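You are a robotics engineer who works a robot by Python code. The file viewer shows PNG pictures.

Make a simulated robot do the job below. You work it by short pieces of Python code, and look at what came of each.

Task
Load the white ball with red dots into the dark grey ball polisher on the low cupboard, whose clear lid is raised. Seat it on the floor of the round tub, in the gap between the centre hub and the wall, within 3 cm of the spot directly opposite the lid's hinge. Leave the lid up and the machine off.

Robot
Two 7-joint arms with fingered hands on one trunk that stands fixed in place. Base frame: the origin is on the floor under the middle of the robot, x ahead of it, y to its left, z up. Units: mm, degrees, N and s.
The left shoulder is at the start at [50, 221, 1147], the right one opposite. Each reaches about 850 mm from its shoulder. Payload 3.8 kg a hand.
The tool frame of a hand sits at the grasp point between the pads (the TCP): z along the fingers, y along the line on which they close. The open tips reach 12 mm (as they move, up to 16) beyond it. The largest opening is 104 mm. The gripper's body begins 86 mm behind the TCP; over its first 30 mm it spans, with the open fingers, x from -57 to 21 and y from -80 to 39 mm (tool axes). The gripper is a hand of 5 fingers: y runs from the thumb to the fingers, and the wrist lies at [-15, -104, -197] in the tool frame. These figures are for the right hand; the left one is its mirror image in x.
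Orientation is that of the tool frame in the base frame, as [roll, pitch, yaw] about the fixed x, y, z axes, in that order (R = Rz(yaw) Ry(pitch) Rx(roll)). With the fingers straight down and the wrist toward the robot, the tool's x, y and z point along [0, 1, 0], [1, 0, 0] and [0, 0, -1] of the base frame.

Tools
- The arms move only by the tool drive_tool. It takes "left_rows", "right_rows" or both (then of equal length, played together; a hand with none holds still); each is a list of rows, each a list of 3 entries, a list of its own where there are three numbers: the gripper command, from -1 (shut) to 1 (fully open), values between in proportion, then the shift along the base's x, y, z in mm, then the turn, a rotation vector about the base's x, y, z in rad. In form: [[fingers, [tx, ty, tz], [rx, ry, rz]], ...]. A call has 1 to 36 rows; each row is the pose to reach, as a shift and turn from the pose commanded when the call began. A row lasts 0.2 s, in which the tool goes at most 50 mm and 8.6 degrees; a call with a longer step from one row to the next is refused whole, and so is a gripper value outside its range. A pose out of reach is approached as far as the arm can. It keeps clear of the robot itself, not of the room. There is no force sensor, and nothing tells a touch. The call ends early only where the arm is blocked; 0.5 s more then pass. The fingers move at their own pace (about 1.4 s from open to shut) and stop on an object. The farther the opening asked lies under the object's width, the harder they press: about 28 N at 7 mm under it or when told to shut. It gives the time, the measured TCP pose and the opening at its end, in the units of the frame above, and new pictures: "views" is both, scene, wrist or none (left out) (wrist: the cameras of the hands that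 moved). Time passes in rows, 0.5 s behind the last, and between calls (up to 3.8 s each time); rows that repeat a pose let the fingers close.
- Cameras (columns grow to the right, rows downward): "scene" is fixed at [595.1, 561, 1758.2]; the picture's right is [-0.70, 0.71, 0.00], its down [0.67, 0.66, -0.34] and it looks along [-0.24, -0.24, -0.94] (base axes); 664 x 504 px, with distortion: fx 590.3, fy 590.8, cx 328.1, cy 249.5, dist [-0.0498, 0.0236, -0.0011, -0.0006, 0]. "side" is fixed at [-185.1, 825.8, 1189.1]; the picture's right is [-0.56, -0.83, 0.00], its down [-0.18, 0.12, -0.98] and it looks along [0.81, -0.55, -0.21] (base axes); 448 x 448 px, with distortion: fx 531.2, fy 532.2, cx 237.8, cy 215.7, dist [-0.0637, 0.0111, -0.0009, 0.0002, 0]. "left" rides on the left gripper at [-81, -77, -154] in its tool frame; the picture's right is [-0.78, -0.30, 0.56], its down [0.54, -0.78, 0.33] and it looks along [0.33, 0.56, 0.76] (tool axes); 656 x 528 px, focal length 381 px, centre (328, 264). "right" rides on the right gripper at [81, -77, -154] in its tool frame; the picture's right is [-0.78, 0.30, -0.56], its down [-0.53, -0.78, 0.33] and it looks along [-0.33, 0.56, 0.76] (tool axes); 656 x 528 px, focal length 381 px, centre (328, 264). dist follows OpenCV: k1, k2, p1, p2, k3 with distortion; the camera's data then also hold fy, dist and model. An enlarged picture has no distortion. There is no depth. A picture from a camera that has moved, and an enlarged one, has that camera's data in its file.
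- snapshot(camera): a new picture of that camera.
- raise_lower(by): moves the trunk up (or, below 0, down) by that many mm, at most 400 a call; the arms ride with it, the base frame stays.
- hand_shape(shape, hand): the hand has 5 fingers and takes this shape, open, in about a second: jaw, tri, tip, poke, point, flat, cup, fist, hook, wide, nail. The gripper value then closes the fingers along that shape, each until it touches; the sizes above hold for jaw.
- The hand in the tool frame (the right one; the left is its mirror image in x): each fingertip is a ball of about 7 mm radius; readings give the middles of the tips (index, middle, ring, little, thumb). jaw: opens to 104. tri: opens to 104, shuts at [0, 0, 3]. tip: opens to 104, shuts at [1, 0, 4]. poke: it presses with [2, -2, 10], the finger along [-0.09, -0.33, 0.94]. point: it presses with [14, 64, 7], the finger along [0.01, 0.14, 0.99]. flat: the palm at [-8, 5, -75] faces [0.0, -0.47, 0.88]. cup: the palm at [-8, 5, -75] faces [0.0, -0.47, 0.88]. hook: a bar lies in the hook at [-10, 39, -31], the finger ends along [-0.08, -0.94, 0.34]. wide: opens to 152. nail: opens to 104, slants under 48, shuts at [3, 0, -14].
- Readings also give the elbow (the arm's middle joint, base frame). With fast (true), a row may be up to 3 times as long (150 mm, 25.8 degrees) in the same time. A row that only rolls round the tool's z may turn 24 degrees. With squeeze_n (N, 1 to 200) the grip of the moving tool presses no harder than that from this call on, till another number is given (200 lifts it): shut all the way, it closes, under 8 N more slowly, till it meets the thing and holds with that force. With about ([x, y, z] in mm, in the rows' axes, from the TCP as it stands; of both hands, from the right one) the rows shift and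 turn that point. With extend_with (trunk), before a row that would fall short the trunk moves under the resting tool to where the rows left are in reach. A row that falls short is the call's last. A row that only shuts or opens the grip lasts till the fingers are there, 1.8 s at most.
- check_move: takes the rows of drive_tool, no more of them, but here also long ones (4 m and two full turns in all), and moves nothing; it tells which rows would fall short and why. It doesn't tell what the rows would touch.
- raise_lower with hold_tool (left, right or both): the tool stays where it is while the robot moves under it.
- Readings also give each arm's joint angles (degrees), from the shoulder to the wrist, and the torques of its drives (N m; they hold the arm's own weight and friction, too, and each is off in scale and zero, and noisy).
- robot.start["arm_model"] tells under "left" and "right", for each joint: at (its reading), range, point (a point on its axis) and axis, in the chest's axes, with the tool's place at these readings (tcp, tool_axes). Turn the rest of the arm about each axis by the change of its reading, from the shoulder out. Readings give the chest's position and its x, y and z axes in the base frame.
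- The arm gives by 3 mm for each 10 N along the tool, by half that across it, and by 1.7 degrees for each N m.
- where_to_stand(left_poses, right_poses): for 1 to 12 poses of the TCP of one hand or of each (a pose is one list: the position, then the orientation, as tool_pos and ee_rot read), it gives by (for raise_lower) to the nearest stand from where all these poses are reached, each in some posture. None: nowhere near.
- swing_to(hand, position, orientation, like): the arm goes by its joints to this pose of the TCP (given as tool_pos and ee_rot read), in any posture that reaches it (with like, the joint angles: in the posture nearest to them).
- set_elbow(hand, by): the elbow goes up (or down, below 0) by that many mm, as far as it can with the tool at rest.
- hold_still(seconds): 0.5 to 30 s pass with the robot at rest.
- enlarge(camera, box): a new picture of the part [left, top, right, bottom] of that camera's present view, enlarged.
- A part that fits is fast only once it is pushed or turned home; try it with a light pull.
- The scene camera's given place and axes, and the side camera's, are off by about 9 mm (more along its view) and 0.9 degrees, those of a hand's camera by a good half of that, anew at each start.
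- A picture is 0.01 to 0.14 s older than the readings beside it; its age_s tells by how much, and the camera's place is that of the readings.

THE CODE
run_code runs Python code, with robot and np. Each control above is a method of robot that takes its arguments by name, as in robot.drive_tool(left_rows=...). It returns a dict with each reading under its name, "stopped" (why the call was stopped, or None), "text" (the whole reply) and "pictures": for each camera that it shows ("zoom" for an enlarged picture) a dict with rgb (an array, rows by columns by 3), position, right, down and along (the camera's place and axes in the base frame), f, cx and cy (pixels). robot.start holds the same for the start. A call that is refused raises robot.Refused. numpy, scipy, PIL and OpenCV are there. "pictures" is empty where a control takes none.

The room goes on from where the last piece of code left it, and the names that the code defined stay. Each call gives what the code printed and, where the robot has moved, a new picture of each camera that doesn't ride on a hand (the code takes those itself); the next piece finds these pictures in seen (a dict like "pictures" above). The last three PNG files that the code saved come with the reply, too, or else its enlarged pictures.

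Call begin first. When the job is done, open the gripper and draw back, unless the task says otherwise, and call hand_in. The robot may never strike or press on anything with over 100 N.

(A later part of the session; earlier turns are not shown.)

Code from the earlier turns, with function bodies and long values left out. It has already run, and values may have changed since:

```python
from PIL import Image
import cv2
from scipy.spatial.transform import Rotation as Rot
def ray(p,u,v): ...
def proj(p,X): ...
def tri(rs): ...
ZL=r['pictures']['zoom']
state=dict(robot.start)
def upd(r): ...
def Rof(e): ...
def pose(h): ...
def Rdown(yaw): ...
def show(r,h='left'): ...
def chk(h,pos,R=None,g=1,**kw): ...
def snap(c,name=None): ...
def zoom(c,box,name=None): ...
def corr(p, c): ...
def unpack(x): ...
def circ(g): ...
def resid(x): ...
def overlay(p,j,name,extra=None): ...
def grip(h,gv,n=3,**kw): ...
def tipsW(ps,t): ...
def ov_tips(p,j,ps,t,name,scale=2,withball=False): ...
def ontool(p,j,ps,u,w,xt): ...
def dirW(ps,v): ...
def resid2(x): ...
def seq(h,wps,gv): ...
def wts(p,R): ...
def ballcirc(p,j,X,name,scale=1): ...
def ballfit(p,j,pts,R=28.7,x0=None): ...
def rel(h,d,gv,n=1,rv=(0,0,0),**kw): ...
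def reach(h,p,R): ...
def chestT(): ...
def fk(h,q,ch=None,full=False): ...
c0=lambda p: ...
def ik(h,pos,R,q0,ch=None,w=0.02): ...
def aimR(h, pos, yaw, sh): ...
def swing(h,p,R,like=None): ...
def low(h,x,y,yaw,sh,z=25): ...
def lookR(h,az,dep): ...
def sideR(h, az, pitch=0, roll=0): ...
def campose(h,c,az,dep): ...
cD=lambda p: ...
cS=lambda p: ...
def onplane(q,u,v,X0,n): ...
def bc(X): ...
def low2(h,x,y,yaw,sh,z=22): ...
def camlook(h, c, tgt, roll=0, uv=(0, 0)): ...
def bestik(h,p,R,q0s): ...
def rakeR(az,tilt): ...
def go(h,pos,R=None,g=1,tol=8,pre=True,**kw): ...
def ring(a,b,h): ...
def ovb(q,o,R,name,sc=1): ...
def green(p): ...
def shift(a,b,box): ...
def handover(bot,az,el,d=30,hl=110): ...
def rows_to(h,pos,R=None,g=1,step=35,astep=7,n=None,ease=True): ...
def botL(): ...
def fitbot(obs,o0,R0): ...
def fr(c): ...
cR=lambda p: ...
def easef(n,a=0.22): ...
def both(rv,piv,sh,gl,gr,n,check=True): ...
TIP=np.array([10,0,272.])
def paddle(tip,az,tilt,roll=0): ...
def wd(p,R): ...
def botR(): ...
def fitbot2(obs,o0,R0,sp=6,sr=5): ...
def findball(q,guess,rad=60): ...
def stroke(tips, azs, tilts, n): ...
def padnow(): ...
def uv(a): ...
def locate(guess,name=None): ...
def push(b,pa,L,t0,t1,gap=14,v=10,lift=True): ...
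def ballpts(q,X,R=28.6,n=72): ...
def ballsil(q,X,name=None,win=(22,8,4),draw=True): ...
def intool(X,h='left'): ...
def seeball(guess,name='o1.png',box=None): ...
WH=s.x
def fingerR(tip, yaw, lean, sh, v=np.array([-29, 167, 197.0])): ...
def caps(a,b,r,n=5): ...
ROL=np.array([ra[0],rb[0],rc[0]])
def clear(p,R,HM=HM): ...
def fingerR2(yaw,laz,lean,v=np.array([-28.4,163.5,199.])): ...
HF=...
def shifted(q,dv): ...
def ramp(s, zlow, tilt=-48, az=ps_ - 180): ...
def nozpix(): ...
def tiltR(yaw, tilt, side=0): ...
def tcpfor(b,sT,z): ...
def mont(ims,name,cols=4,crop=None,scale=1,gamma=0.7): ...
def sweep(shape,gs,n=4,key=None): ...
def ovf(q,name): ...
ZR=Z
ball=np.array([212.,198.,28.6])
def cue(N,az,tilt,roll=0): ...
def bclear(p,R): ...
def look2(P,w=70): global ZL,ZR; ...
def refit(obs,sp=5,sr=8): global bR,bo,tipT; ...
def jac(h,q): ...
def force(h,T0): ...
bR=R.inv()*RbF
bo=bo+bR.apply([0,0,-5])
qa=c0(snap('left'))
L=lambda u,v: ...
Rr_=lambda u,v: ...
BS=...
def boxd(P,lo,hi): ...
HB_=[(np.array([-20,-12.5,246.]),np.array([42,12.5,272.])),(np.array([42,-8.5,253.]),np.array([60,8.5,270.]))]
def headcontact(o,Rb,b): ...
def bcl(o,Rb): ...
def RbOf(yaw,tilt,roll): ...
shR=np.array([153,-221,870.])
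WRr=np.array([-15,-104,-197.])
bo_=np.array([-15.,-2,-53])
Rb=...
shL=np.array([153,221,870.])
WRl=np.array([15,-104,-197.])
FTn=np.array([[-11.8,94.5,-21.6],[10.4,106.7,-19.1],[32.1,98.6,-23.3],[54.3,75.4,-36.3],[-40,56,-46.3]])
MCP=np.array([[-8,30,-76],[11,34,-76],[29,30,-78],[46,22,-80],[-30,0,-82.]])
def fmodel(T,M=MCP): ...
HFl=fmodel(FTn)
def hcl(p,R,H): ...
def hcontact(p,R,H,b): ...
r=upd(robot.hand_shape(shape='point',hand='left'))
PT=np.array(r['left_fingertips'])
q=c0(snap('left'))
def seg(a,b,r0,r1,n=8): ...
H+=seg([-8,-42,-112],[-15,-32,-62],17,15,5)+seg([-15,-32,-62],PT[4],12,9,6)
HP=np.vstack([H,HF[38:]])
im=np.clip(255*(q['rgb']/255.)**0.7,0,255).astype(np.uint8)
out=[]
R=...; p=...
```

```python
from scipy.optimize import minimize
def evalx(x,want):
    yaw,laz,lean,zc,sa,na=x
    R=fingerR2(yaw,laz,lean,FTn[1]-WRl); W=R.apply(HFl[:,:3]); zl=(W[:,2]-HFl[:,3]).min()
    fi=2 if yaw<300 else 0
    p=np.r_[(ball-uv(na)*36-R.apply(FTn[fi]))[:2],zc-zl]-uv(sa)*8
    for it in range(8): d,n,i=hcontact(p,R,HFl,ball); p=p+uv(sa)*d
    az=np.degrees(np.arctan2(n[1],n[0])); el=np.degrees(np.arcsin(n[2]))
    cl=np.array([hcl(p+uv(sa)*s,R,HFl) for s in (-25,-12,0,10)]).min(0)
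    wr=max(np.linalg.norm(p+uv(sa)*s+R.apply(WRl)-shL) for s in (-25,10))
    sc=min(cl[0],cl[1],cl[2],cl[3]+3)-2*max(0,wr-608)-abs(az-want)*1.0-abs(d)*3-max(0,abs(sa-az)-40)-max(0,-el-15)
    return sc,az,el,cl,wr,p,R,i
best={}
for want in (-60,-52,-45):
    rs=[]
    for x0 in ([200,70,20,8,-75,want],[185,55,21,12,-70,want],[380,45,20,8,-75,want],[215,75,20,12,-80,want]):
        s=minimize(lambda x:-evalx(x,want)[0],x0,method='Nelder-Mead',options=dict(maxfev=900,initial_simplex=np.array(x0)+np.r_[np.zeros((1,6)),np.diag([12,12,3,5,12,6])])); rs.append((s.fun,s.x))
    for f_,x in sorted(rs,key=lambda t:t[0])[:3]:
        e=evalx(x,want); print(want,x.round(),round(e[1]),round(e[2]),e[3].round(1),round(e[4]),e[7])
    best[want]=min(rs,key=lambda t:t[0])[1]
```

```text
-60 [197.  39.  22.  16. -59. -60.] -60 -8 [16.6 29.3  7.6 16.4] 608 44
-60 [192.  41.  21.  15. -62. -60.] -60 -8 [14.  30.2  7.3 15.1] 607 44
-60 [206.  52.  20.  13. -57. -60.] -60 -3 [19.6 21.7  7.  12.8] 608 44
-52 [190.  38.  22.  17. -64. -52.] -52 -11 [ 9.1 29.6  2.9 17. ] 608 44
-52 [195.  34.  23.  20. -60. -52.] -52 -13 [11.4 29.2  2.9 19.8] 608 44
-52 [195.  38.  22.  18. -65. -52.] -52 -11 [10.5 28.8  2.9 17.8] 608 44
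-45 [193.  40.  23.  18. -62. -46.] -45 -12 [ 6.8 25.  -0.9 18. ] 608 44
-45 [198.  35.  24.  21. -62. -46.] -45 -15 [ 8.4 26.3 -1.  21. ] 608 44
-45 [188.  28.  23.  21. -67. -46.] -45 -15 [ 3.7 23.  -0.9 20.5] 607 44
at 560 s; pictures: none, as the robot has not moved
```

```python
go('right',*paddle([430,90,150],-35,0),g=-1,step=25,astep=6,tol=15)
r=upd(robot.hand_shape(shape='flat',hand='left'))
x=np.array([197,40,21.5,16,-66,-59.]); sc,az,el,cl,wr,pT,RT,i=evalx(x,-59); print(az,el,cl,wr,pT,RT.as_euler('xyz',degrees=True))
for s in (-55,-40,-25,-12,0,10,22): print(s,hcl(pT+uv(-66)*s,RT,HFl).round(1),np.linalg.norm(pT+uv(-66)*s+RT.apply(WRl)-shL).round())
ph=pT+uv(-66)*-45+uv(35)*55+[0,0,60]
print(hcl(ph,RT,HFl))
for q0_ in (state['left_joint angles'],[20,10,40,40,30,-20,130],[20,10,0,40,70,-20,130],[20,10,0,40,-70,20,-100]):
    print([np.round(ik('left',p_,RT,np.array(q0_,float))[0]) for p_ in (ph,pT)])
p,R=pose('left'); print(hcl(p,R,HFl))
c=chk('left',ph+[20,20,60],RT,g=1,step=25,astep=7)
```

```text
stopped None | pos [437.4, 95.4, 365.6] rot [-179.1, 5.2, 59.1] gap 41.1 
  joints [60.5, -4.3, -86.4, 78.1, -2.2, -103.7, 109.9] elbow [295.4, -171.9, 618.6] 
  torq [10.37, -9.56, 4.07, 6.82, -1.26, -0.66, 0.03]
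-94.51697241137768 -58.978692874495366 [14.86 31.21  6.57 16.  ] 608.5581177775646 [270.46 298.11  56.99] [-150.58   -7.96  -68.  ]
-55 [40.4 30.2 16.1 16. ] 612.0
-40 [33.7 30.8 12.3 16. ] 610.0
-25 [27.4 31.2 10.1 16. ] 609.0
-12 [22.4 31.9  8.4 16. ] 607.0
0 [18.2 33.5  6.9 16. ] 606.0
10 [14.9 35.2  6.6 16. ] 606.0
22 [11.3 28.6  6.9 16. ] 605.0
[74.22 56.54 53.3  76.  ]
[array([ 15.,   6.,  22.,  59.,  24., -56., 166.]), array([ 22.,   3.,  16.,  38.,  23., -39., 166.])]
[array([ 19.,  -1.,  36.,  59.,  14., -58., 157.]), array([ 25.,  -3.,  35.,  38.,  11., -41., 157.])]
[array([ 14.,   9.,  16.,  59.,  28., -55., 169.]), array([ 21.,   5.,  10.,  38.,  27., -38., 169.])]
[array([  12.,   19.,    1.,   59., -141.,   50.,   -2.]), array([  21.,   11.,   -7.,   38., -142.,   35.,   -3.])]
[ 48.48  60.84  80.43 210.82]
every row is in reach
left fingertips at the last pose, as now bent (base frame): [[227.0, 361.0, 151.0], [232.0, 338.0, 144.0], [251.0, 325.0, 154.0], [270.0, 309.0, 178.0], [234.0, 403.0, 186.0]]
at 562 s; pictures: scene, side
```

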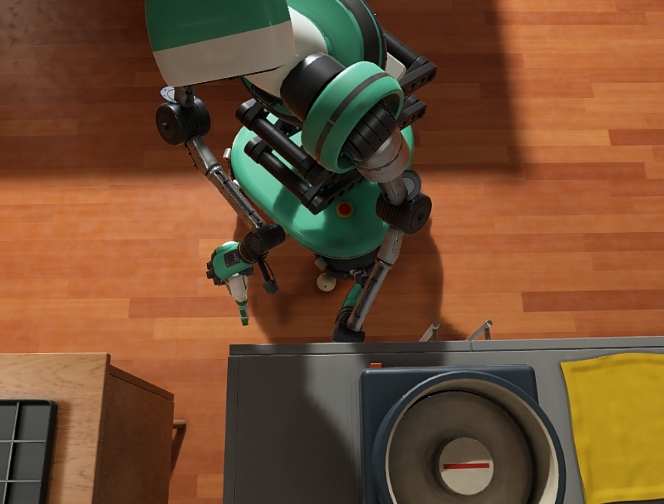

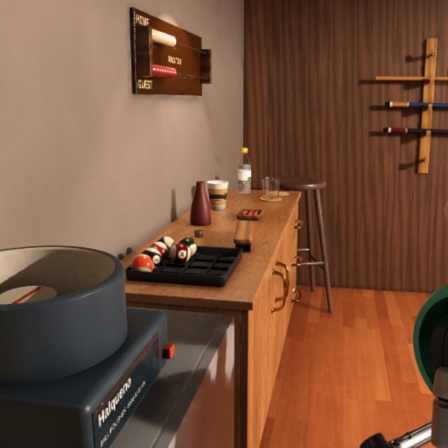

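```python
print('wr at j4=23.6',np.linalg.norm(np.array([277.2,235.9,38.2])+Rof([-152.1,0,-143.3]).apply(WRl)-shL))
for j4 in (10,15,20,25,30,38):
    p_,R_,P_=fk('left',[25,5,0,j4,0,-30,140],full=True); print(j4,np.linalg.norm(p_+R_@WRl-shL).round(1))
def march(p,R,H,b,d,s0=-70,s1=40):
    W=p+R.apply(H[:,:3])-b; rr=H[:,3]+28.6; a=W@d; disc=a*a-(W*W).sum(1)+rr*rr
    s=np.where(disc>0,-a-np.sqrt(np.maximum(disc,0)),1e9); i=np.argmin(s)
    n=-(W[i]+d*s[i]); return s[i],n/np.linalg.norm(n),i,np.sort(s[np.arange(len(s))//15!=i//15])[0]-s[i]
def evalx(x,want,WR=620):
    yaw,laz,lean,zc,sa,na=x
    R=fingerR2(yaw,laz,lean,FTn[1]-WRl); W=R.apply(HFl[:,:3]); zl=(W[:,2]-HFl[:,3]).min()
    fi=2 if yaw<300 else 0
    p=np.r_[(ball-uv(na)*35-R.apply(FTn[fi]))[:2],zc-zl]
    s,n,i,mg=march(p,R,HFl,ball,uv(sa))
    if s>100: return -1e3,0,0,np.zeros(4),0,p,R,0,0
    p=p+uv(sa)*s
    az=np.degrees(np.arctan2(n[1],n[0])); el=np.degrees(np.arcsin(n[2]))
    cl=np.array([hcl(p+uv(sa)*s,R,HFl) for s in (-40,-20,0,15)]).min(0)
    wr=max(np.linalg.norm(p+uv(sa)*s+R.apply(WRl)-shL) for s in (-40,15))
    sc=min(cl[0],cl[1],cl[2],cl[3]+3)-2*max(0,wr-WR)-abs(az-want)*1.0-max(0,abs(sa-az)-30)-max(0,-el-15)-max(0,8-mg)
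    return sc,az,el,cl,wr,p,R,i,mg
best={}
for want in (-58,-50,-42):
    rs=[]
    for x0 in ([200,70,20,8,-75,want],[185,55,21,12,-70,want],[215,50,24,8,-60,want],[380,45,20,8,-75,want],[215,75,20,12,-80,want],[197,39,24,12,-59,want]):
        s=minimize(lambda x:-evalx(x,want)[0],x0,method='Nelder-Mead',options=dict(maxfev=900,initial_simplex=np.array(x0)+np.r_[np.zeros((1,6)),np.diag([12,12,3,5,12,6])])); rs.append((s.fun,s.x))
    for f_,x in sorted(rs,key=lambda t:t[0])[:3]:
        e=evalx(x,want); print(want,x.round(),round(e[1]),round(e[2]),e[3].round(1),round(e[4]),e[7],round(e[8],1))
    best[want]=min(rs,key=lambda t:t[0])[1]
```

```text
wr at j4=23.6 619.2788046082804
10 623.0
15 622.7
20 621.2
25 618.5
30 614.6
38 606.0
-58 [392.  19.  26.  15. -61. -58.] -58 -4 [ 8.1  8.3  8.1 14.7] 620 14 22.4
-58 [200.  42.  26.  19. -57. -58.] -58 -12 [19.3 30.2  7.2 18.6] 620 44 8.0
-58 [196.  47.  25.  17. -65. -58.] -58 -11 [15.7 32.6  6.9 17. ] 620 44 8.2
-50 [187.  41.  26.  18. -67. -50.] -50 -14 [ 8.3 31.7  2.5 18.2] 620 44 8.0
-50 [188.  46.  25.  17. -66. -50.] -50 -13 [ 8.8 30.   2.5 17. ] 620 44 8.0
-50 [195.  53.  25.  16. -57. -50.] -50 -11 [12.9 22.2  2.3 15.8] 620 44 8.0
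-42 [395.  34.  25.  13. -62. -42.] -42 -6 [-0.9 -0.9 -1.1 13.2] 620 14 21.4
-42 [184.  37.  26.  19. -68. -42.] -42 -15 [ 3.1 26.1 -1.5 18.9] 620 44 8.0
-42 [186.  42.  26.  18. -67. -42.] -42 -14 [ 4.  27.9 -1.6 17.9] 620 44 8.0
at 562 s; pictures: none, as the robot has not moved
```

```python
for x in ([200,42,24.5,19,-60,-58],[205,42,24.5,19,-60,-58],[200,50,24,16,-58,-57],[205,52,24,16,-58,-57],[195,52,24,15,-58,-57],[200,58,23.5,14,-56,-56]):
    e=evalx(np.array(x,float),-58); print(x,round(e[1]),round(e[2]),e[3].round(1),round(e[4]),e[7],round(e[8],1))
x=np.array([200,50,24,16,-58,-57.]); e=evalx(x,-58); pT,RT=e[5],e[6]; SA=x[4]
pS=pT-uv(SA)*42
go('left',pS+uv(35)*55+[0,0,120],RT,g=1,step=25,astep=7)
go('left',pS+uv(35)*40+[0,0,35],RT,g=1,step=25)
go('left',pS,RT,g=1,step=14)
p,R=pose('left'); print(p-pS,(R*RT.inv()).as_rotvec(degrees=True),hcl(p,R,HFl),state['left_fingertips'])
q=c0(snap('left','o1.png')); print(proj(q,ball))
Zs=cS(zoom('scene',[280,250,380,326],'o2.png'))
```

```text
[200, 42, 24.5, 19, -60, -58] -58 -13 [16.7 29.2  6.5 19. ] 615 44 8.4
[205, 42, 24.5, 19, -60, -58] -58 -12 [18.4 29.3  6.1 19. ] 614 44 5.9
[200, 50, 24, 16, -58, -57] -57 -9 [17.2 25.7  6.1 16. ] 617 44 6.5
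[205, 52, 24, 16, -58, -57] -57 -9 [18.7 25.2  5.8 16. ] 616 44 6.8
[195, 52, 24, 15, -58, -57] -57 -9 [15.9 25.1  6.1 15. ] 618 44 7.6
[200, 58, 23.5, 14, -56, -56] -56 -8 [16.8 20.6  5.1 14. ] 617 44 7.6
stopped None | pos [285.8, 370.5, 174.9] rot [-152.3, -10.8, -63.0] gap 0.1 
  joints [5.5, 3.7, 25.6, 78.7, 27.0, -68.4, 170.4] elbow [52.4, 251.4, 596.4] 
  torq [0.1, 4.48, 2.02, 4.91, 0.24, -0.35, 0.02]
stopped None | pos [273.5, 363.2, 87.9] rot [-152.2, -10.8, -62.5] gap 0.1 
  joints [18.7, 6.5, 25.5, 46.7, 28.8, -51.3, 160.9] elbow [118.8, 267.6, 580.4] 
  torq [2.06, 5.2, 1.1, 3.65, 0.1, -0.22, 0.01]
stopped None | pos [241.3, 341.6, 53.2] rot [-152.1, -10.9, -63.1] gap 0.1 
  joints [24.3, 7.1, 26.4, 28.5, 32.4, -39.9, 152.0] elbow [143.8, 270.8, 580.5] 
  torq [1.33, 3.62, 0.69, 2.23, -0.15, -0.34, 0.13]
[ 0.1   1.35 -0.12] [-0.04 -0.14 -0.34] [32.78 25.93  9.02 15.71] [[-10.6, 95.9, -23.8], [11.3, 105.9, -17.9], [32.5, 94.8, -20.1], [55.4, 76.4, -36.2], [-40.7, 56.5, -47.0]]
[[174.09 280.55]]
at 568 s; pictures: scene, side, o1.png, o2.png
```

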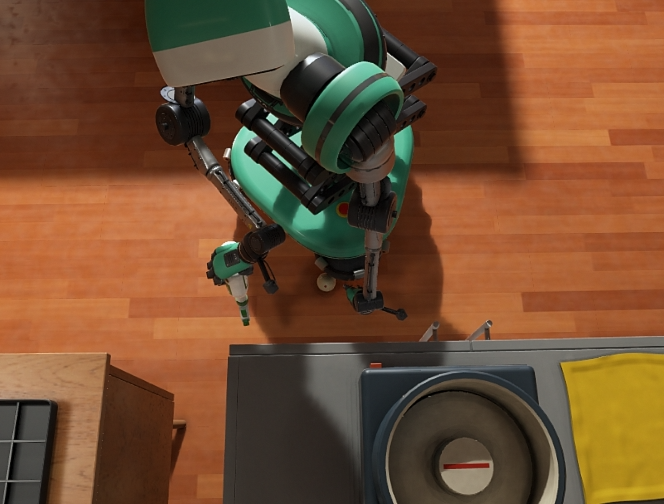

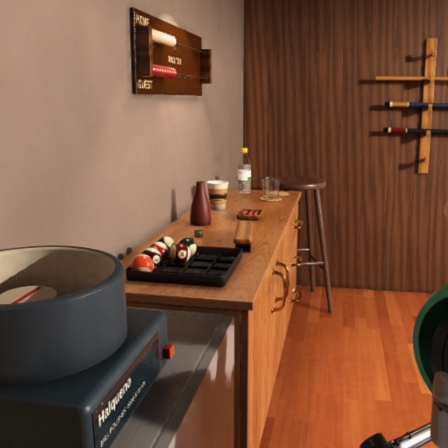

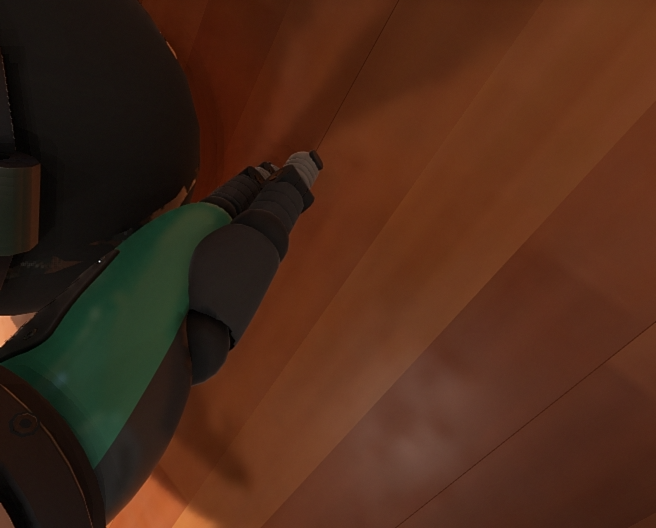

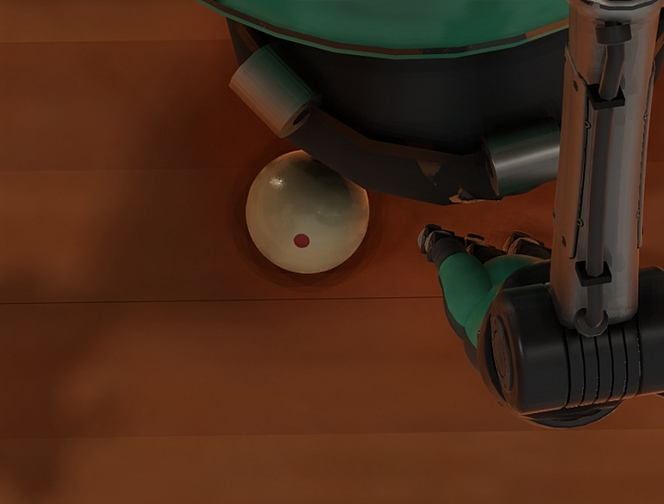

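```python
Zs=cS(zoom('scene',[300,262,384,326]))
im=np.clip(255*(Zs['rgb']/255.)**0.55,0,255).astype(np.uint8); p,R=pose('left'); T=np.array(state['left_fingertips'])
def circ3(im,q,X,r,col=(0,255,0)):
    u,w=proj(q,X)[0]; cv2.circle(im,(int(round(u)),int(round(w))),int(round(r*q['f']/((X-q['position'])@q['along']))),col,1)
for X_ in p+R.apply(T): circ3(im,Zs,X_,7)
circ3(im,Zs,ball,28.6,(255,0,255)); Image.fromarray(im).save('o1.png')
print(p+R.apply(T))
Hn=fmodel(T)
for off in (-4,-2,0,2,4):
    s,n,i,mg=march(p+uv(SA+90)*off,R,Hn,ball,uv(SA)); print(off,round(s,1),np.degrees(np.arctan2(n[1],n[0])).round(),np.degrees(np.arcsin(n[2])).round(),i,round(mg,1),hcl(p+uv(SA+90)*off+uv(SA)*(s+10),R,Hn).round(1))
```

```text
[[153.12 303.48  27.78]
 [158.27 279.88  22.21]
 [174.91 266.49  33.23]
 [190.91 254.24  59.99]
 [157.78 347.25  60.33]]
-4 42.5 -59.0 -7.0 44 1.6 [14.8 31.   5.4 15.2]
-2 42.6 -63.0 -7.0 44 2.8 [16.6 32.7  7.3 15.2]
0 42.8 -66.0 -7.0 44 4.3 [18.3 34.4  9.1 15.2]
2 43.1 -69.0 -7.0 44 6.3 [19.9 36.2 10.9 15.2]
4 43.6 -73.0 -7.0 44 9.9 [21.6 38.  12.8 15.2]
at 568 s; pictures: o1.png
```

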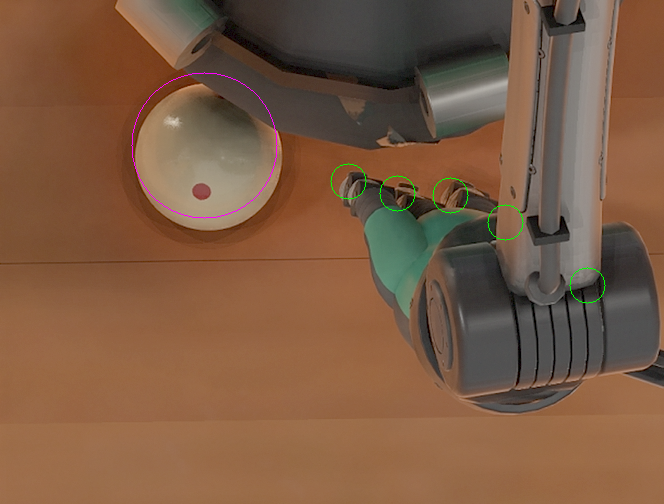

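```python
bl=ball+uv(45)*1.0
def ev2(x):
    R2=Rot.from_rotvec(x[:3],degrees=True)*R; t=p+R.apply(T[2]); p2=t+uv(x[5]+90)*x[3]+[0,0,x[4]]-R2.apply(T[2])
    s,n,i,mg=march(p2,R2,Hn,bl,uv(x[5]))
    if s>100: return -1e3,
    az=np.degrees(np.arctan2(n[1],n[0])); el=np.degrees(np.arcsin(n[2]))
    cl=np.array([hcl(p2+uv(x[5])*k,R2,Hn) for k in (0,s/2,s,s+15)]).min(0)
    wr=max(np.linalg.norm(p2+uv(x[5])*k+R2.apply(WRl)-shL) for k in (0,s+15))
    return min(cl[:3].min(),6)-abs(az+58)-2*max(0,wr-618.5)-max(0,9-mg)-max(0,-el-18)-0.05*np.linalg.norm(x[:3])-(50 if i//15!=2 else 0),az,el,cl,wr,mg,s,p2,R2
s_=minimize(lambda x:-ev2(x)[0],[0,0,0,-3,3,-58],method='Nelder-Mead',options=dict(maxfev=1500,initial_simplex=np.array([0,0,0,-3,3,-58])+np.r_[np.zeros((1,6)),np.diag([3,3,6,2,3,4])]))
e=ev2(s_.x); print(s_.x.round(1),e[1:7])
assert e[3][:3].min()>3 and e[5]>6
go('left',e[7],e[8],g=1,step=6,astep=3); sa=s_.x[5]
p,R=pose('left'); T2=np.array(state['left_fingertips']); print(T2); Hn=fmodel(T2)
s,n,i,mg=march(p,R,Hn,bl,uv(sa)); print(round(s,1),np.degrees(np.arctan2(n[1],n[0])).round(),np.degrees(np.arcsin(n[2])).round(),i,round(mg,1),hcl(p+uv(sa)*(s+15),R,Hn).round(1))
rows=[[1,(uv(sa)*k+uv(35)*o_).tolist(),[0,0,0]] for k,o_ in ((s-36,0),(s-12,0),(s+13,0),(s+28,5))]
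print(robot.check_move(left_rows=rows)['text'])
```

```text
[ -0.3   2.7  -1.9  -1.4   3.7 -61.3] (np.float64(-58.00000000007607), np.float64(-13.547366764031944), array([13.07, 27.34,  4.61, 19.63]), np.float64(618.2535584378813), np.float64(9.000000000094147), np.float64(43.05841001577798))
stopped None | pos [244.5, 339.3, 53.3] rot [-154.6, -9.6, -64.3] gap 0.1 
  joints [25.7, 7.5, 24.4, 27.8, 28.7, -41.6, 155.6] elbow [156.1, 272.1, 581.9] 
  torq [1.84, 3.77, 0.62, 2.2, -0.15, -0.4, 0.15]
[[-10.6  95.9 -23.8]
 [ 11.3 105.9 -17.9]
 [ 32.5  94.8 -20.1]
 [ 55.4  76.4 -36.2]
 [-40.7  56.5 -47. ]]
42.5 -60.0 -13.0 44 8.0 [14.4 38.2  5.8 19.3]
every row is in reach
left fingertips at the last pose, as now bent (base frame): [[191.0, 243.0, 33.0], [195.0, 219.0, 28.0], [212.0, 206.0, 37.0], [229.0, 193.0, 63.0], [198.0, 286.0, 65.0]]
at 569 s; pictures: scene, side
```

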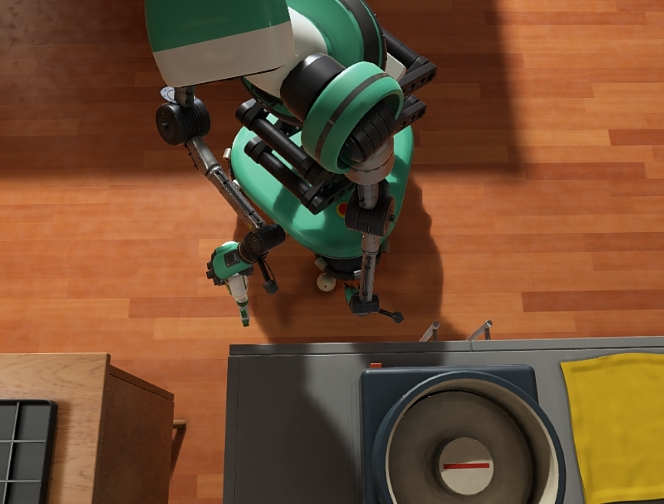

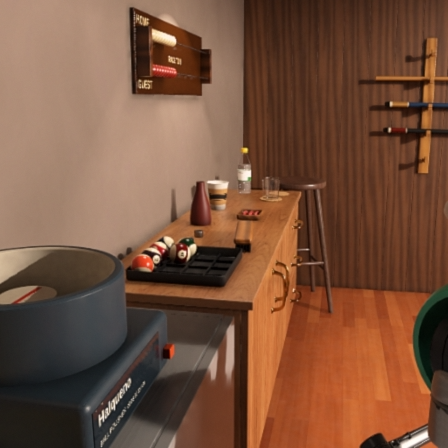

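```python
r=upd(robot.drive_tool(left_rows=rows)); show(r)
r=rel('left',uv(40)*55+[0,0,90],1,5)
r=upd(robot.hold_still(seconds=2.5))
qs=cS(snap('scene')); qr=cR(snap('right','o2.png'))
```

```text
stopped None | pos [283.8, 279.4, 53.3] rot [-154.6, -9.6, -64.4] gap 0.1 
  joints [27.2, 1.7, 21.1, 32.0, 20.1, -41.9, 166.8] elbow [161.3, 241.9, 579.7] 
  torq [3.24, 2.45, 0.48, 1.98, 0.16, -0.31, 0.02]
stopped None | pos [311.6, 304.7, 118.1] rot [-154.6, -9.8, -64.4] gap 0.1 
  joints [16.4, -0.1, 20.9, 61.8, 17.8, -60.6, 173.4] elbow [109.1, 228.9, 578.3] 
  torq [1.6, 1.6, 1.1, 4.8, 0.03, -0.35, 0.09]
at 574 s; pictures: scene, side, o2.png
```

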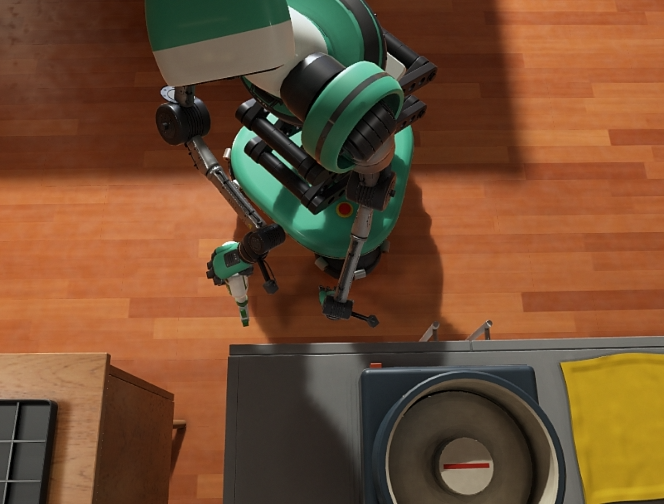

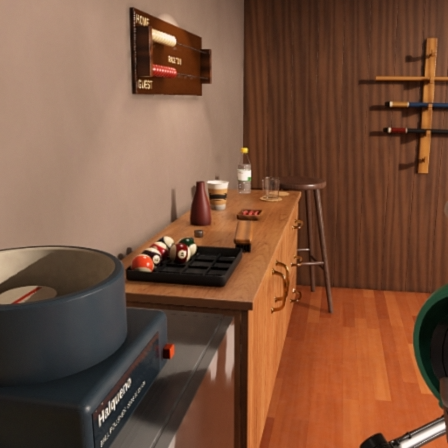

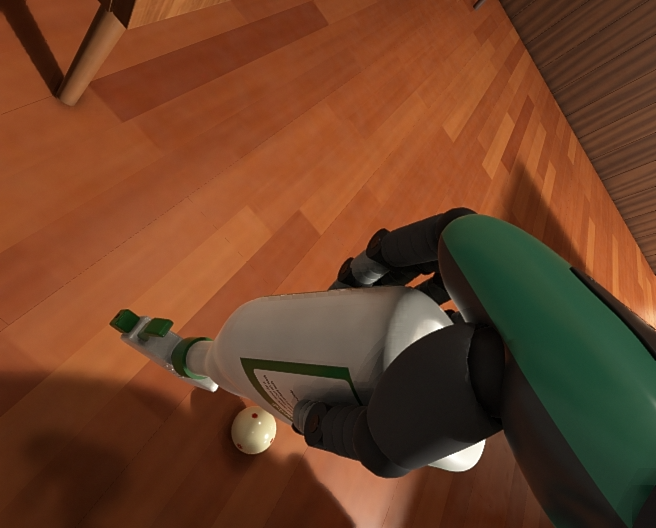

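```python
o,d=ray(qr,254,430); G=o+d*(28.6-o[2])/d[2]
def floorball(q,G,name=None):
    X,n=ballsil(q,G,name); o=np.array(q['position']); d=X-o; Xf=o+d*(28.6-o[2])/d[2]; print('ball',X,'floor',Xf,'inl',n); return Xf
ball=floorball(cR(zoom('right',[204,390,304,470])),G)
r=upd(robot.hand_shape(shape='jaw',hand='left')); r=grip('left',-0.6,2)
q0=np.array(state['left_joint angles']); res=[]
for c in ([380,400,330],[360,420,330]):
  for roll in range(60,200,15):
    for uv_ in ((100,0),(130,40)):
        p,R=camlook('left',np.array(c,float),[400,90,120],roll,uv_)
        q,e1,e2=ik('left',p,R,q0)
        if e1<1 and e2<0.5 and q[3]>30 and min(hcl(p,R,HP))>30: res.append((np.abs(q-q0).sum(),c,roll,uv_,p,R,q.round(),hcl(p,R,HP).round()))
res.sort(key=lambda x:x[0])
for x in res[:4]: print(x[:5],x[6:])
```

```text
ball [361.15 -36.78  26.65] floor [361.41 -35.77  28.6 ] inl 60
grip -0.6 gap 21.0 [[-6.0, 16.6, 3.5], [10.8, 17.5, 4.7], [26.5, 17.5, -0.3], [43.7, 20.5, -12.1], [0.0, -17.8, 3.2]] None
(np.float64(104.28490589571709), [380, 400, 330], 105, (100, 0), array([413.84, 221.1 , 274.71])) (array([  26.,    2.,   26.,   72.,   45., -103.,  166.]), array([106., 150., 183., 253.]))
(np.float64(110.56764463588264), [380, 400, 330], 105, (130, 40), array([392.57, 216.3 , 282.02])) (array([  26.,    3.,   25.,   71.,   45., -109.,  164.]), array([ 85., 139., 169., 264.]))
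(np.float64(112.5280569268668), [360, 420, 330], 105, (100, 0), array([404.03, 241.67, 280.34])) (array([  24.,    3.,   29.,   73.,   48., -104.,  166.]), array([107., 150., 180., 259.]))
(np.float64(114.71203105286473), [380, 400, 330], 120, (100, 0), array([398.91, 217.97, 277.92])) (array([  20.,    3.,   23.,   78.,   48., -100.,  153.]), array([ 97., 134., 166., 243.]))
at 578 s; pictures: scene, side, 992_zoom.png
```

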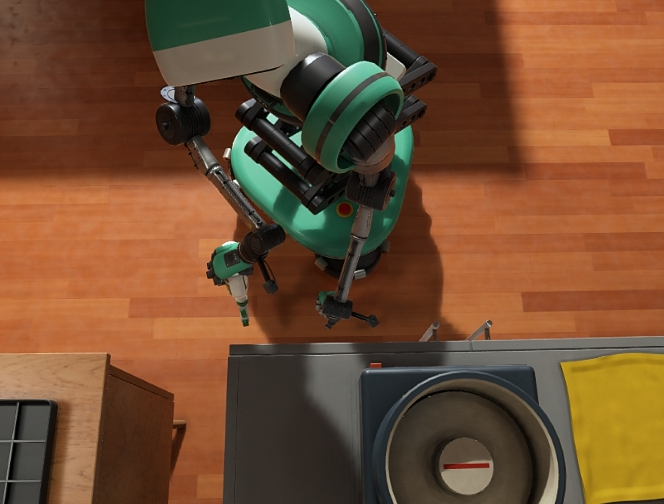

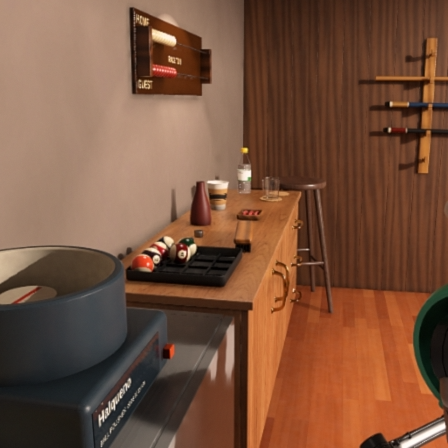

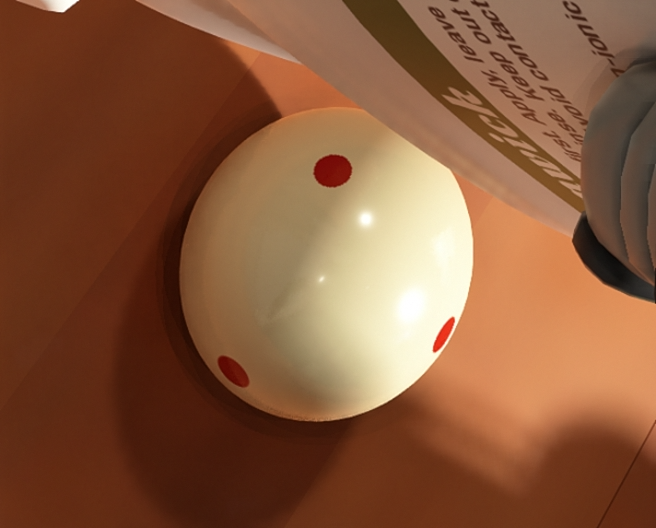

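```python
res=[]
for c in ([300,420,330],[320,410,320]):
  for roll in range(90,200,15):
    for uv_ in ((100,0),(130,40)):
        p,R=camlook('left',np.array(c,float),[400,90,120],roll,uv_)
        q,e1,e2=ik('left',p,R,np.array([14,19,8,70,41,-102,128.])); wr=p+R.apply(WRl)
        if e1<1 and e2<0.5 and q[3]>30 and min(hcl(p,R,HP))>30 and wr[0]+wr[1]<790: res.append((abs(q[6]-135)+abs(q[5])*0.5,c,roll,uv_,p,R,q.round(),hcl(p,R,HP).round(),wr.round()))
res.sort(key=lambda x:x[0])
for x in res[:3]: print(x[:5],x[6:])
pv,Rv=res[0][4:6]
go('left',[330,290,200],None,g=-0.6,step=25)
go('left',pv,Rv,g=-0.6,step=25)
bo=np.array([-28,-5,-52.]); bR=Rot.from_rotvec([-4,14,2],degrees=True); tipT=bo+bR.apply(TIP)
o,Rb=botR(); look2(o+Rb.apply([15,0,240]),w=80); qa=c0(snap('left')); ovf(qa,'o3.png')
```

```text
(np.float64(49.717767617037545), [320, 410, 320], 135, (100, 0), array([356.72, 228.35, 276.87])) (array([  8.,   2.,  26.,  84.,  57., -91., 139.]), array([ 72., 102., 132., 230.]), array([307., 387., 425.]))
(np.float64(50.854548798092075), [300, 420, 330], 135, (100, 0), array([345.6 , 240.46, 286.5 ])) (array([  5.,   1.,  29.,  88.,  58., -92., 140.]), array([ 70., 104., 130., 240.]), array([289., 397., 435.]))
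(np.float64(51.06662068183561), [320, 410, 320], 135, (130, 40), array([334.02, 225.85, 274.21])) (array([  7.,   4.,  24.,  84.,  55., -95., 139.]), array([ 52.,  85., 110., 231.]), array([311., 388., 426.]))
Traceback (most recent call last):
  File "code157", line 11, in <module>
    go('left',[330,290,200],None,g=-0.6,step=25)
    ~~^^^^^^^^^^^^^^^^^^^^^^^^^^^^^^^^^^^^^^^^^^
  File "code55", line 7, in go
    if 'every row' not in t: raise RuntimeError(t)
                             ^^^^^^^^^^^^^^^^^^^^^
RuntimeError: left hand would fall short: row 1, 2, 3, 4, 5 (row 1: the arm would meet the robot's body; short by 10.0 mm and 0.0 degrees; another posture of the arm reaches the last pose; with extend_with the robot looks for a place from which the rows are in reach)
at 578 s; pictures: scene, side
```

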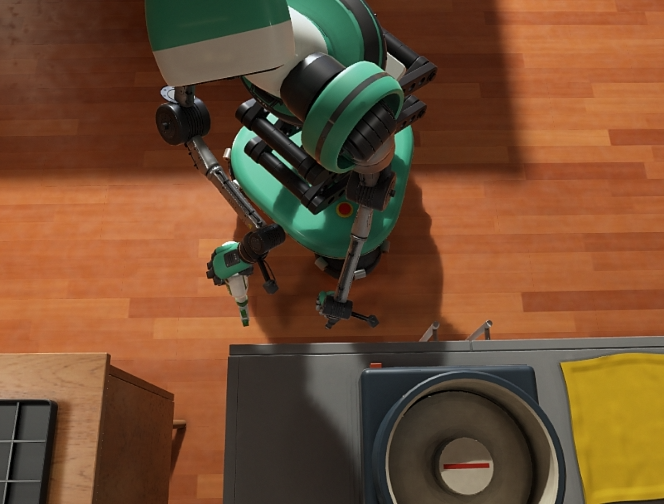

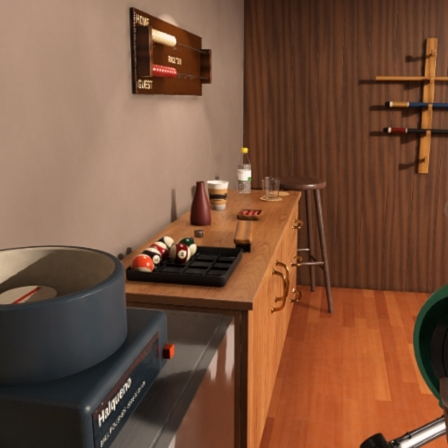

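```python
p,R=pose('left')
go('left',p+[15,-5,10],Rot.from_euler('z',-40,degrees=True)*R,g=-0.6,step=20)
pv,Rv=res[1][4:6]
go('left',pv,Rv,g=-0.6,step=25)
bo=np.array([-28,-5,-52.]); bR=Rot.from_rotvec([-4,14,2],degrees=True); tipT=bo+bR.apply(TIP)
o,Rb=botR(); look2(o+Rb.apply([15,0,240]),w=80); qa=c0(snap('left')); ovf(qa,'o3.png')
```

```text
stopped None | pos [328.4, 299.7, 128.2] rot [-154.6, -9.9, -104.5] gap 21.0 
  joints [17.7, 6.6, 8.4, 62.2, 14.0, -65.6, 149.1] elbow [116.0, 258.2, 579.4] 
  torq [3.53, 3.34, 0.97, 4.38, -0.09, -0.35, -0.01]
stopped None | pos [344.6, 239.2, 287.4] rot [-136.3, -50.2, -91.7] gap 21.0 
  joints [-0.4, 11.6, 18.3, 88.8, 70.7, -82.3, 145.3] elbow [29.4, 289.2, 611.8] 
  torq [-0.34, 4.56, 2.24, 6.05, 0.96, -0.47, 0.1]
at 582 s; pictures: scene, side, o1.png, o2.png, o3.png
```

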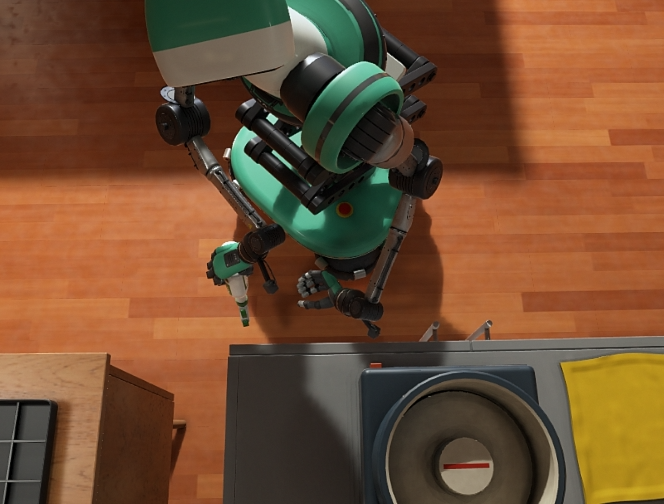

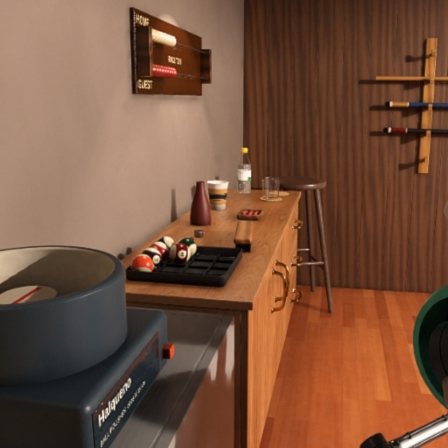

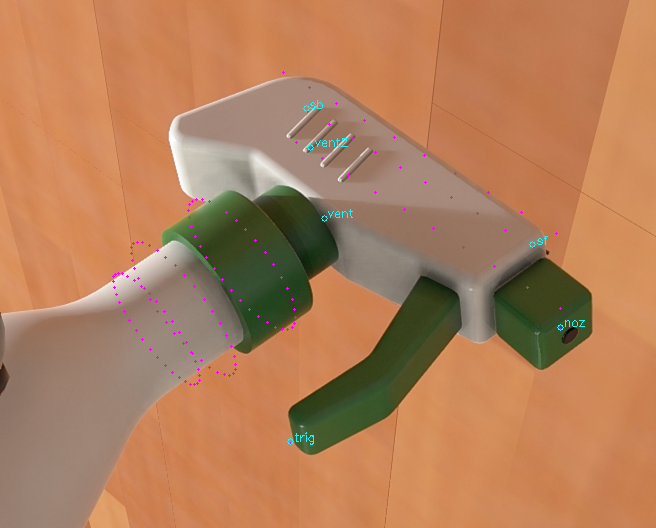

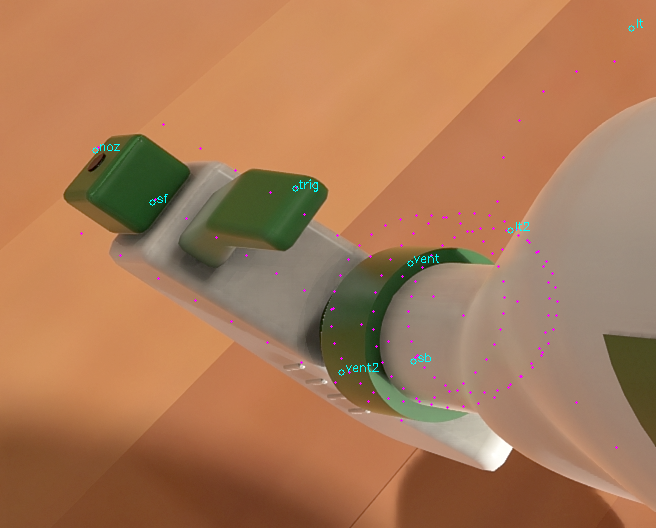

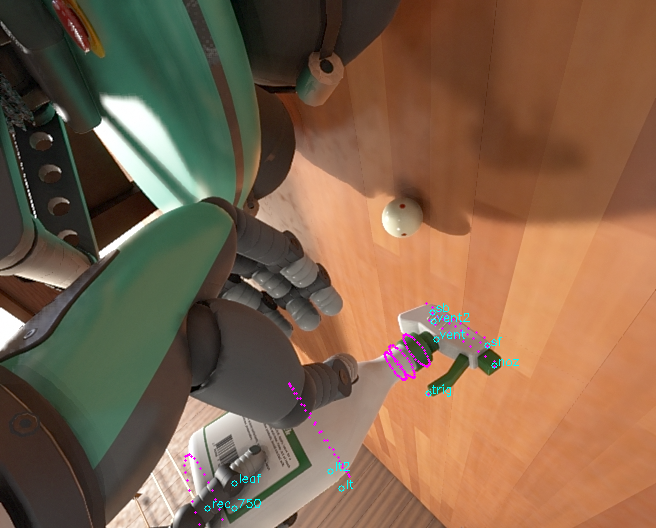

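```python
refit([(ZL,'noz',570,335,1),(ZR,'noz',96,162,1),(ZL,'trig',302,432,1),(ZR,'trig',305,213,1),(ZL,'vent2',329,143,1.),(ZR,'vent2',326,390,1.)],sp=6,sr=6)
from scipy import ndimage as ndi
def nozpx(q):
    im=q['rgb'].astype(float); m=(im[...,1]>im[...,0]*1.15+2)&(im[...,1]>im[...,2]*1.3); m[:240]=0; m[440:]=0; m[:,215:]=0; m[:,:60]=0
    lab,n=ndi.label(ndi.binary_opening(m)); C=[(ndi.center_of_mass(lab==k)[::-1],(lab==k).sum()) for k in range(1,n+1) if (lab==k).sum()>40]
    return sorted([(round(float(c[0]),1),round(float(c[1]),1),int(a)) for c,a in C])
print('t574',nozpx(qr)); print('now',nozpx(snap('right')))
r=upd(robot.hold_still(seconds=6)); print('6 s later',nozpx(snap('right')), state['right_fingertips'])
ovf(ZL,'o1.png'); ovf(ZR,'o2.png'); ovf(cR(snap('right')),'o3.png')
print(floorball(c0(zoom('left',[362,185,442,249])),ball))
```

```text
res [2.2 2.4 2.5 3.1 2.8 1.8 1.5 0.4]
bo [-34.92  -8.68 -47.18] bR [-4.   15.96  3.86] tip (array([461.13, 115.06, 150.67]), np.float64(-35.00720183112544), np.float64(2.999687102160133))
t574 [(126.7, 321.0, 308), (158.7, 327.0, 280), (184.4, 360.0, 268)]
now [(125.8, 321.3, 313), (157.9, 327.5, 295), (183.8, 359.2, 274)]
6 s later [(126.6, 321.5, 311), (158.6, 327.7, 286), (185.0, 359.5, 261)] [[7.6, 28.9, 3.9], [-11.6, 31.6, 4.5], [-28.5, 30.0, 0.4], [-43.1, 28.3, -12.3], [0.2, -33.2, 2.5]]
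ball [366.83 -35.79  28.63] floor [366.84 -35.84  28.6 ] inl 70
[366.84 -35.84  28.6 ]
at 588 s; pictures: scene, side, o1.png, o2.png, o3.png
```

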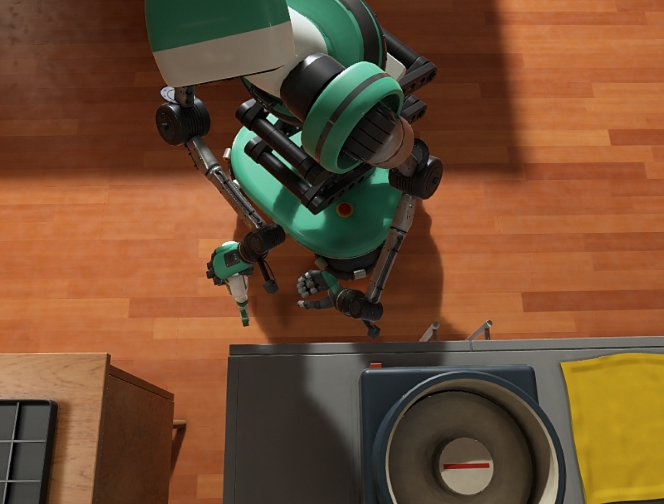

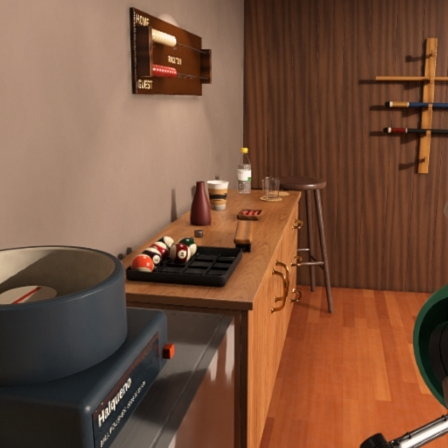

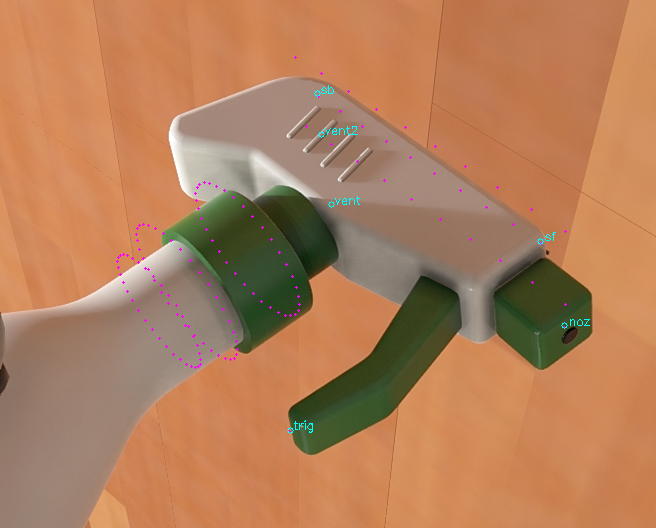

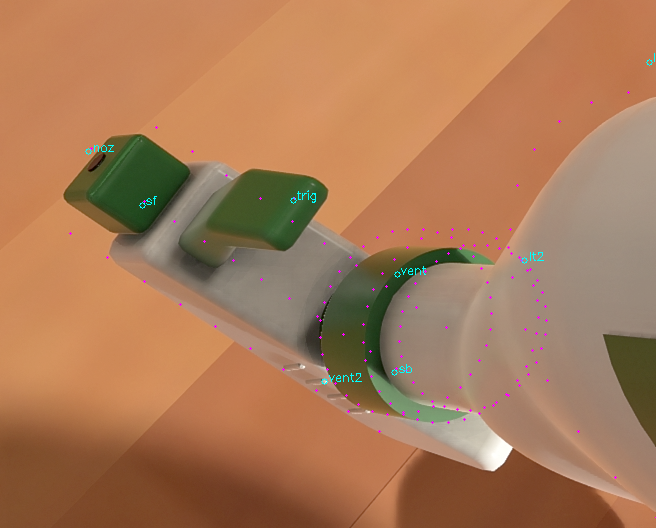

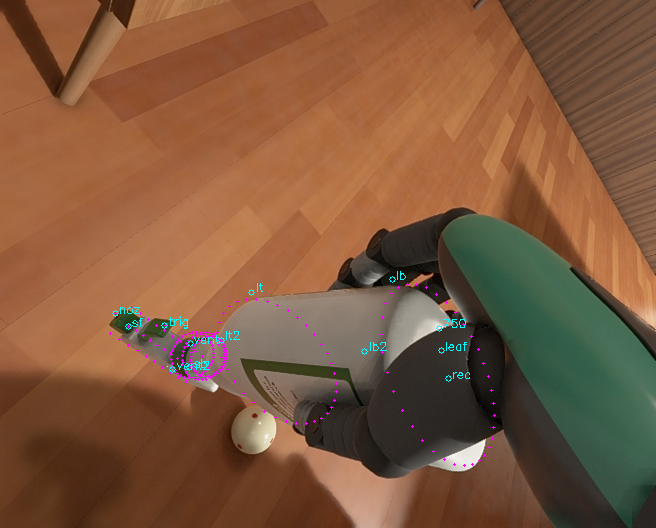

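```python
ball=np.array([364.,-36,28.6]); bo=bo+bR.apply([0,0,-4]); tipT=bo+bR.apply(TIP)
r=upd(robot.hand_shape(shape='cup',hand='left')); r=grip('left',-0.9,5)
p,R=pose('left'); cs=np.array(cS(snap('scene'))['position']); d=cs-p; d/=np.linalg.norm(d); xa=R.apply([1,0,0]); print(xa,d,np.degrees(np.arccos(xa@d)))
ax=np.cross(xa,d); R2=Rot.from_rotvec(ax/np.linalg.norm(ax)*np.arccos(xa@d))*R
print(ik('left',p+[0,30,20],R2,np.array(state['left_joint angles'])),hcl(p+[0,30,20],R2,HFl),p+[0,30,20]+R2.apply(WRl))
c=chk('left',p+[0,30,20],R2,g=-0.9,step=25)
```

```text
grip -0.9 gap 3.0 [[-12.8, 58.5, 0.2], [9.3, 65.6, 5.6], [32.5, 59.3, 1.2], [54.4, 43.4, -15.9], [-54.5, 39.9, -35.3]] None
[-0.02 -0.64  0.77] [0.16 0.21 0.96] 53.02454666948069
(array([  38.27,   29.8 ,  -54.26,   12.92,  161.  , -112.  ,  121.4 ]), np.float64(10.069694449346684), np.float64(4.307045213581133)) [ 63.5  131.29 138.39 180.52] [276.56 480.74 288.6 ]
left hand would fall short: row 8, 9, 10 (row 8: joint 6 at its end (1 is at the shoulder); short by 2.0 mm and 3.0 degrees; no clear posture reaches the last pose from here; it does with the tool turned by [20.0, 21.0, -8.0] degrees about the base axes; with extend_with the robot looks for a place from which the rows are in reach)
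left fingertips at the last pose, as now bent (base frame): [[302.0, 227.0, 310.0], [306.0, 223.0, 334.0], [311.0, 236.0, 355.0], [313.0, 263.0, 371.0], [283.0, 256.0, 265.0]]
at 593 s; pictures: scene, side
```

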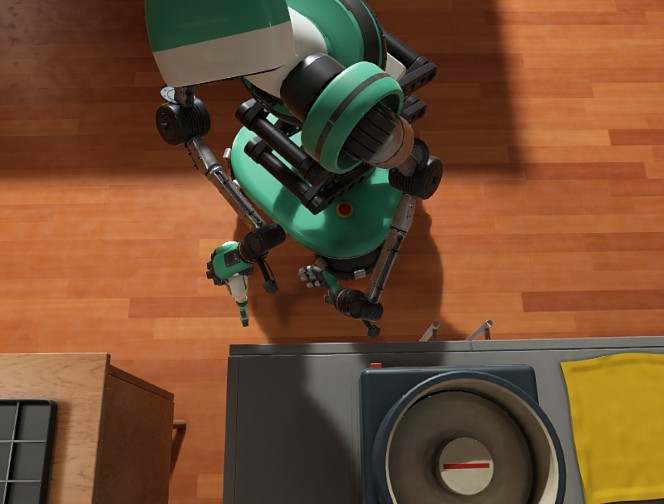

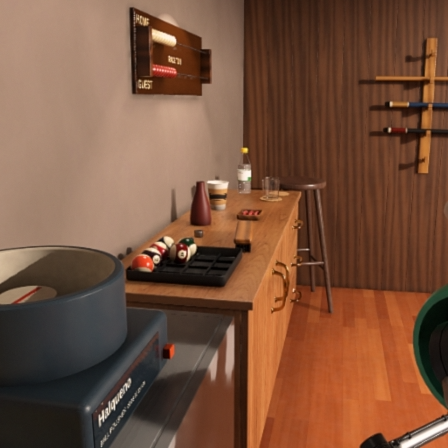

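```python
R2=Rot.from_rotvec(0.62*ax/np.linalg.norm(ax)*np.arccos(xa@d))*R
go('left',p+[0,30,35],R2,g=-0.9,step=25)
p,R=pose('left'); q=cS(snap('scene')); u,v=proj(q,p+R.apply([20,45,-40]))[0]
Zs=cS(zoom('scene',[int(u-36),int(v-28),int(u+36),int(v+28)])); T=np.array(state['left_fingertips']); print(T)
im=np.clip(255*(Zs['rgb']/255.)**0.6,0,255).astype(np.uint8); im=cv2.resize(im,None,fx=1.5,fy=1.5,interpolation=cv2.INTER_CUBIC)
Image.fromarray(im).save('o2.png')
for X_ in np.r_[T,MCP[:4]]:
    u,w=(proj(Zs,p+R.apply(X_))[0]+.5)*1.5-.5; cv2.circle(im,(int(u),int(w)),4,(255,0,255),-1)
Image.fromarray(im).save('o1.png'); ps_prof=(p,R); Zprof=Zs
```

```text
stopped None | pos [345.0, 270.4, 321.9] rot [-171.6, -80.2, -54.1] gap 3.0 
  joints [13.9, 20.1, 18.9, 56.4, 96.3, -105.5, 139.4] elbow [103.5, 329.8, 600.3] 
  torq [2.57, 7.07, 2.64, 4.19, 1.02, -0.8, 0.16]
[[-12.8  58.5   0.2]
 [  9.3  65.6   5.6]
 [ 32.5  59.3   1.2]
 [ 54.4  43.4 -15.9]
 [-54.5  39.9 -35.3]]
at 595 s; pictures: scene, side, o2.png, o1.png
```

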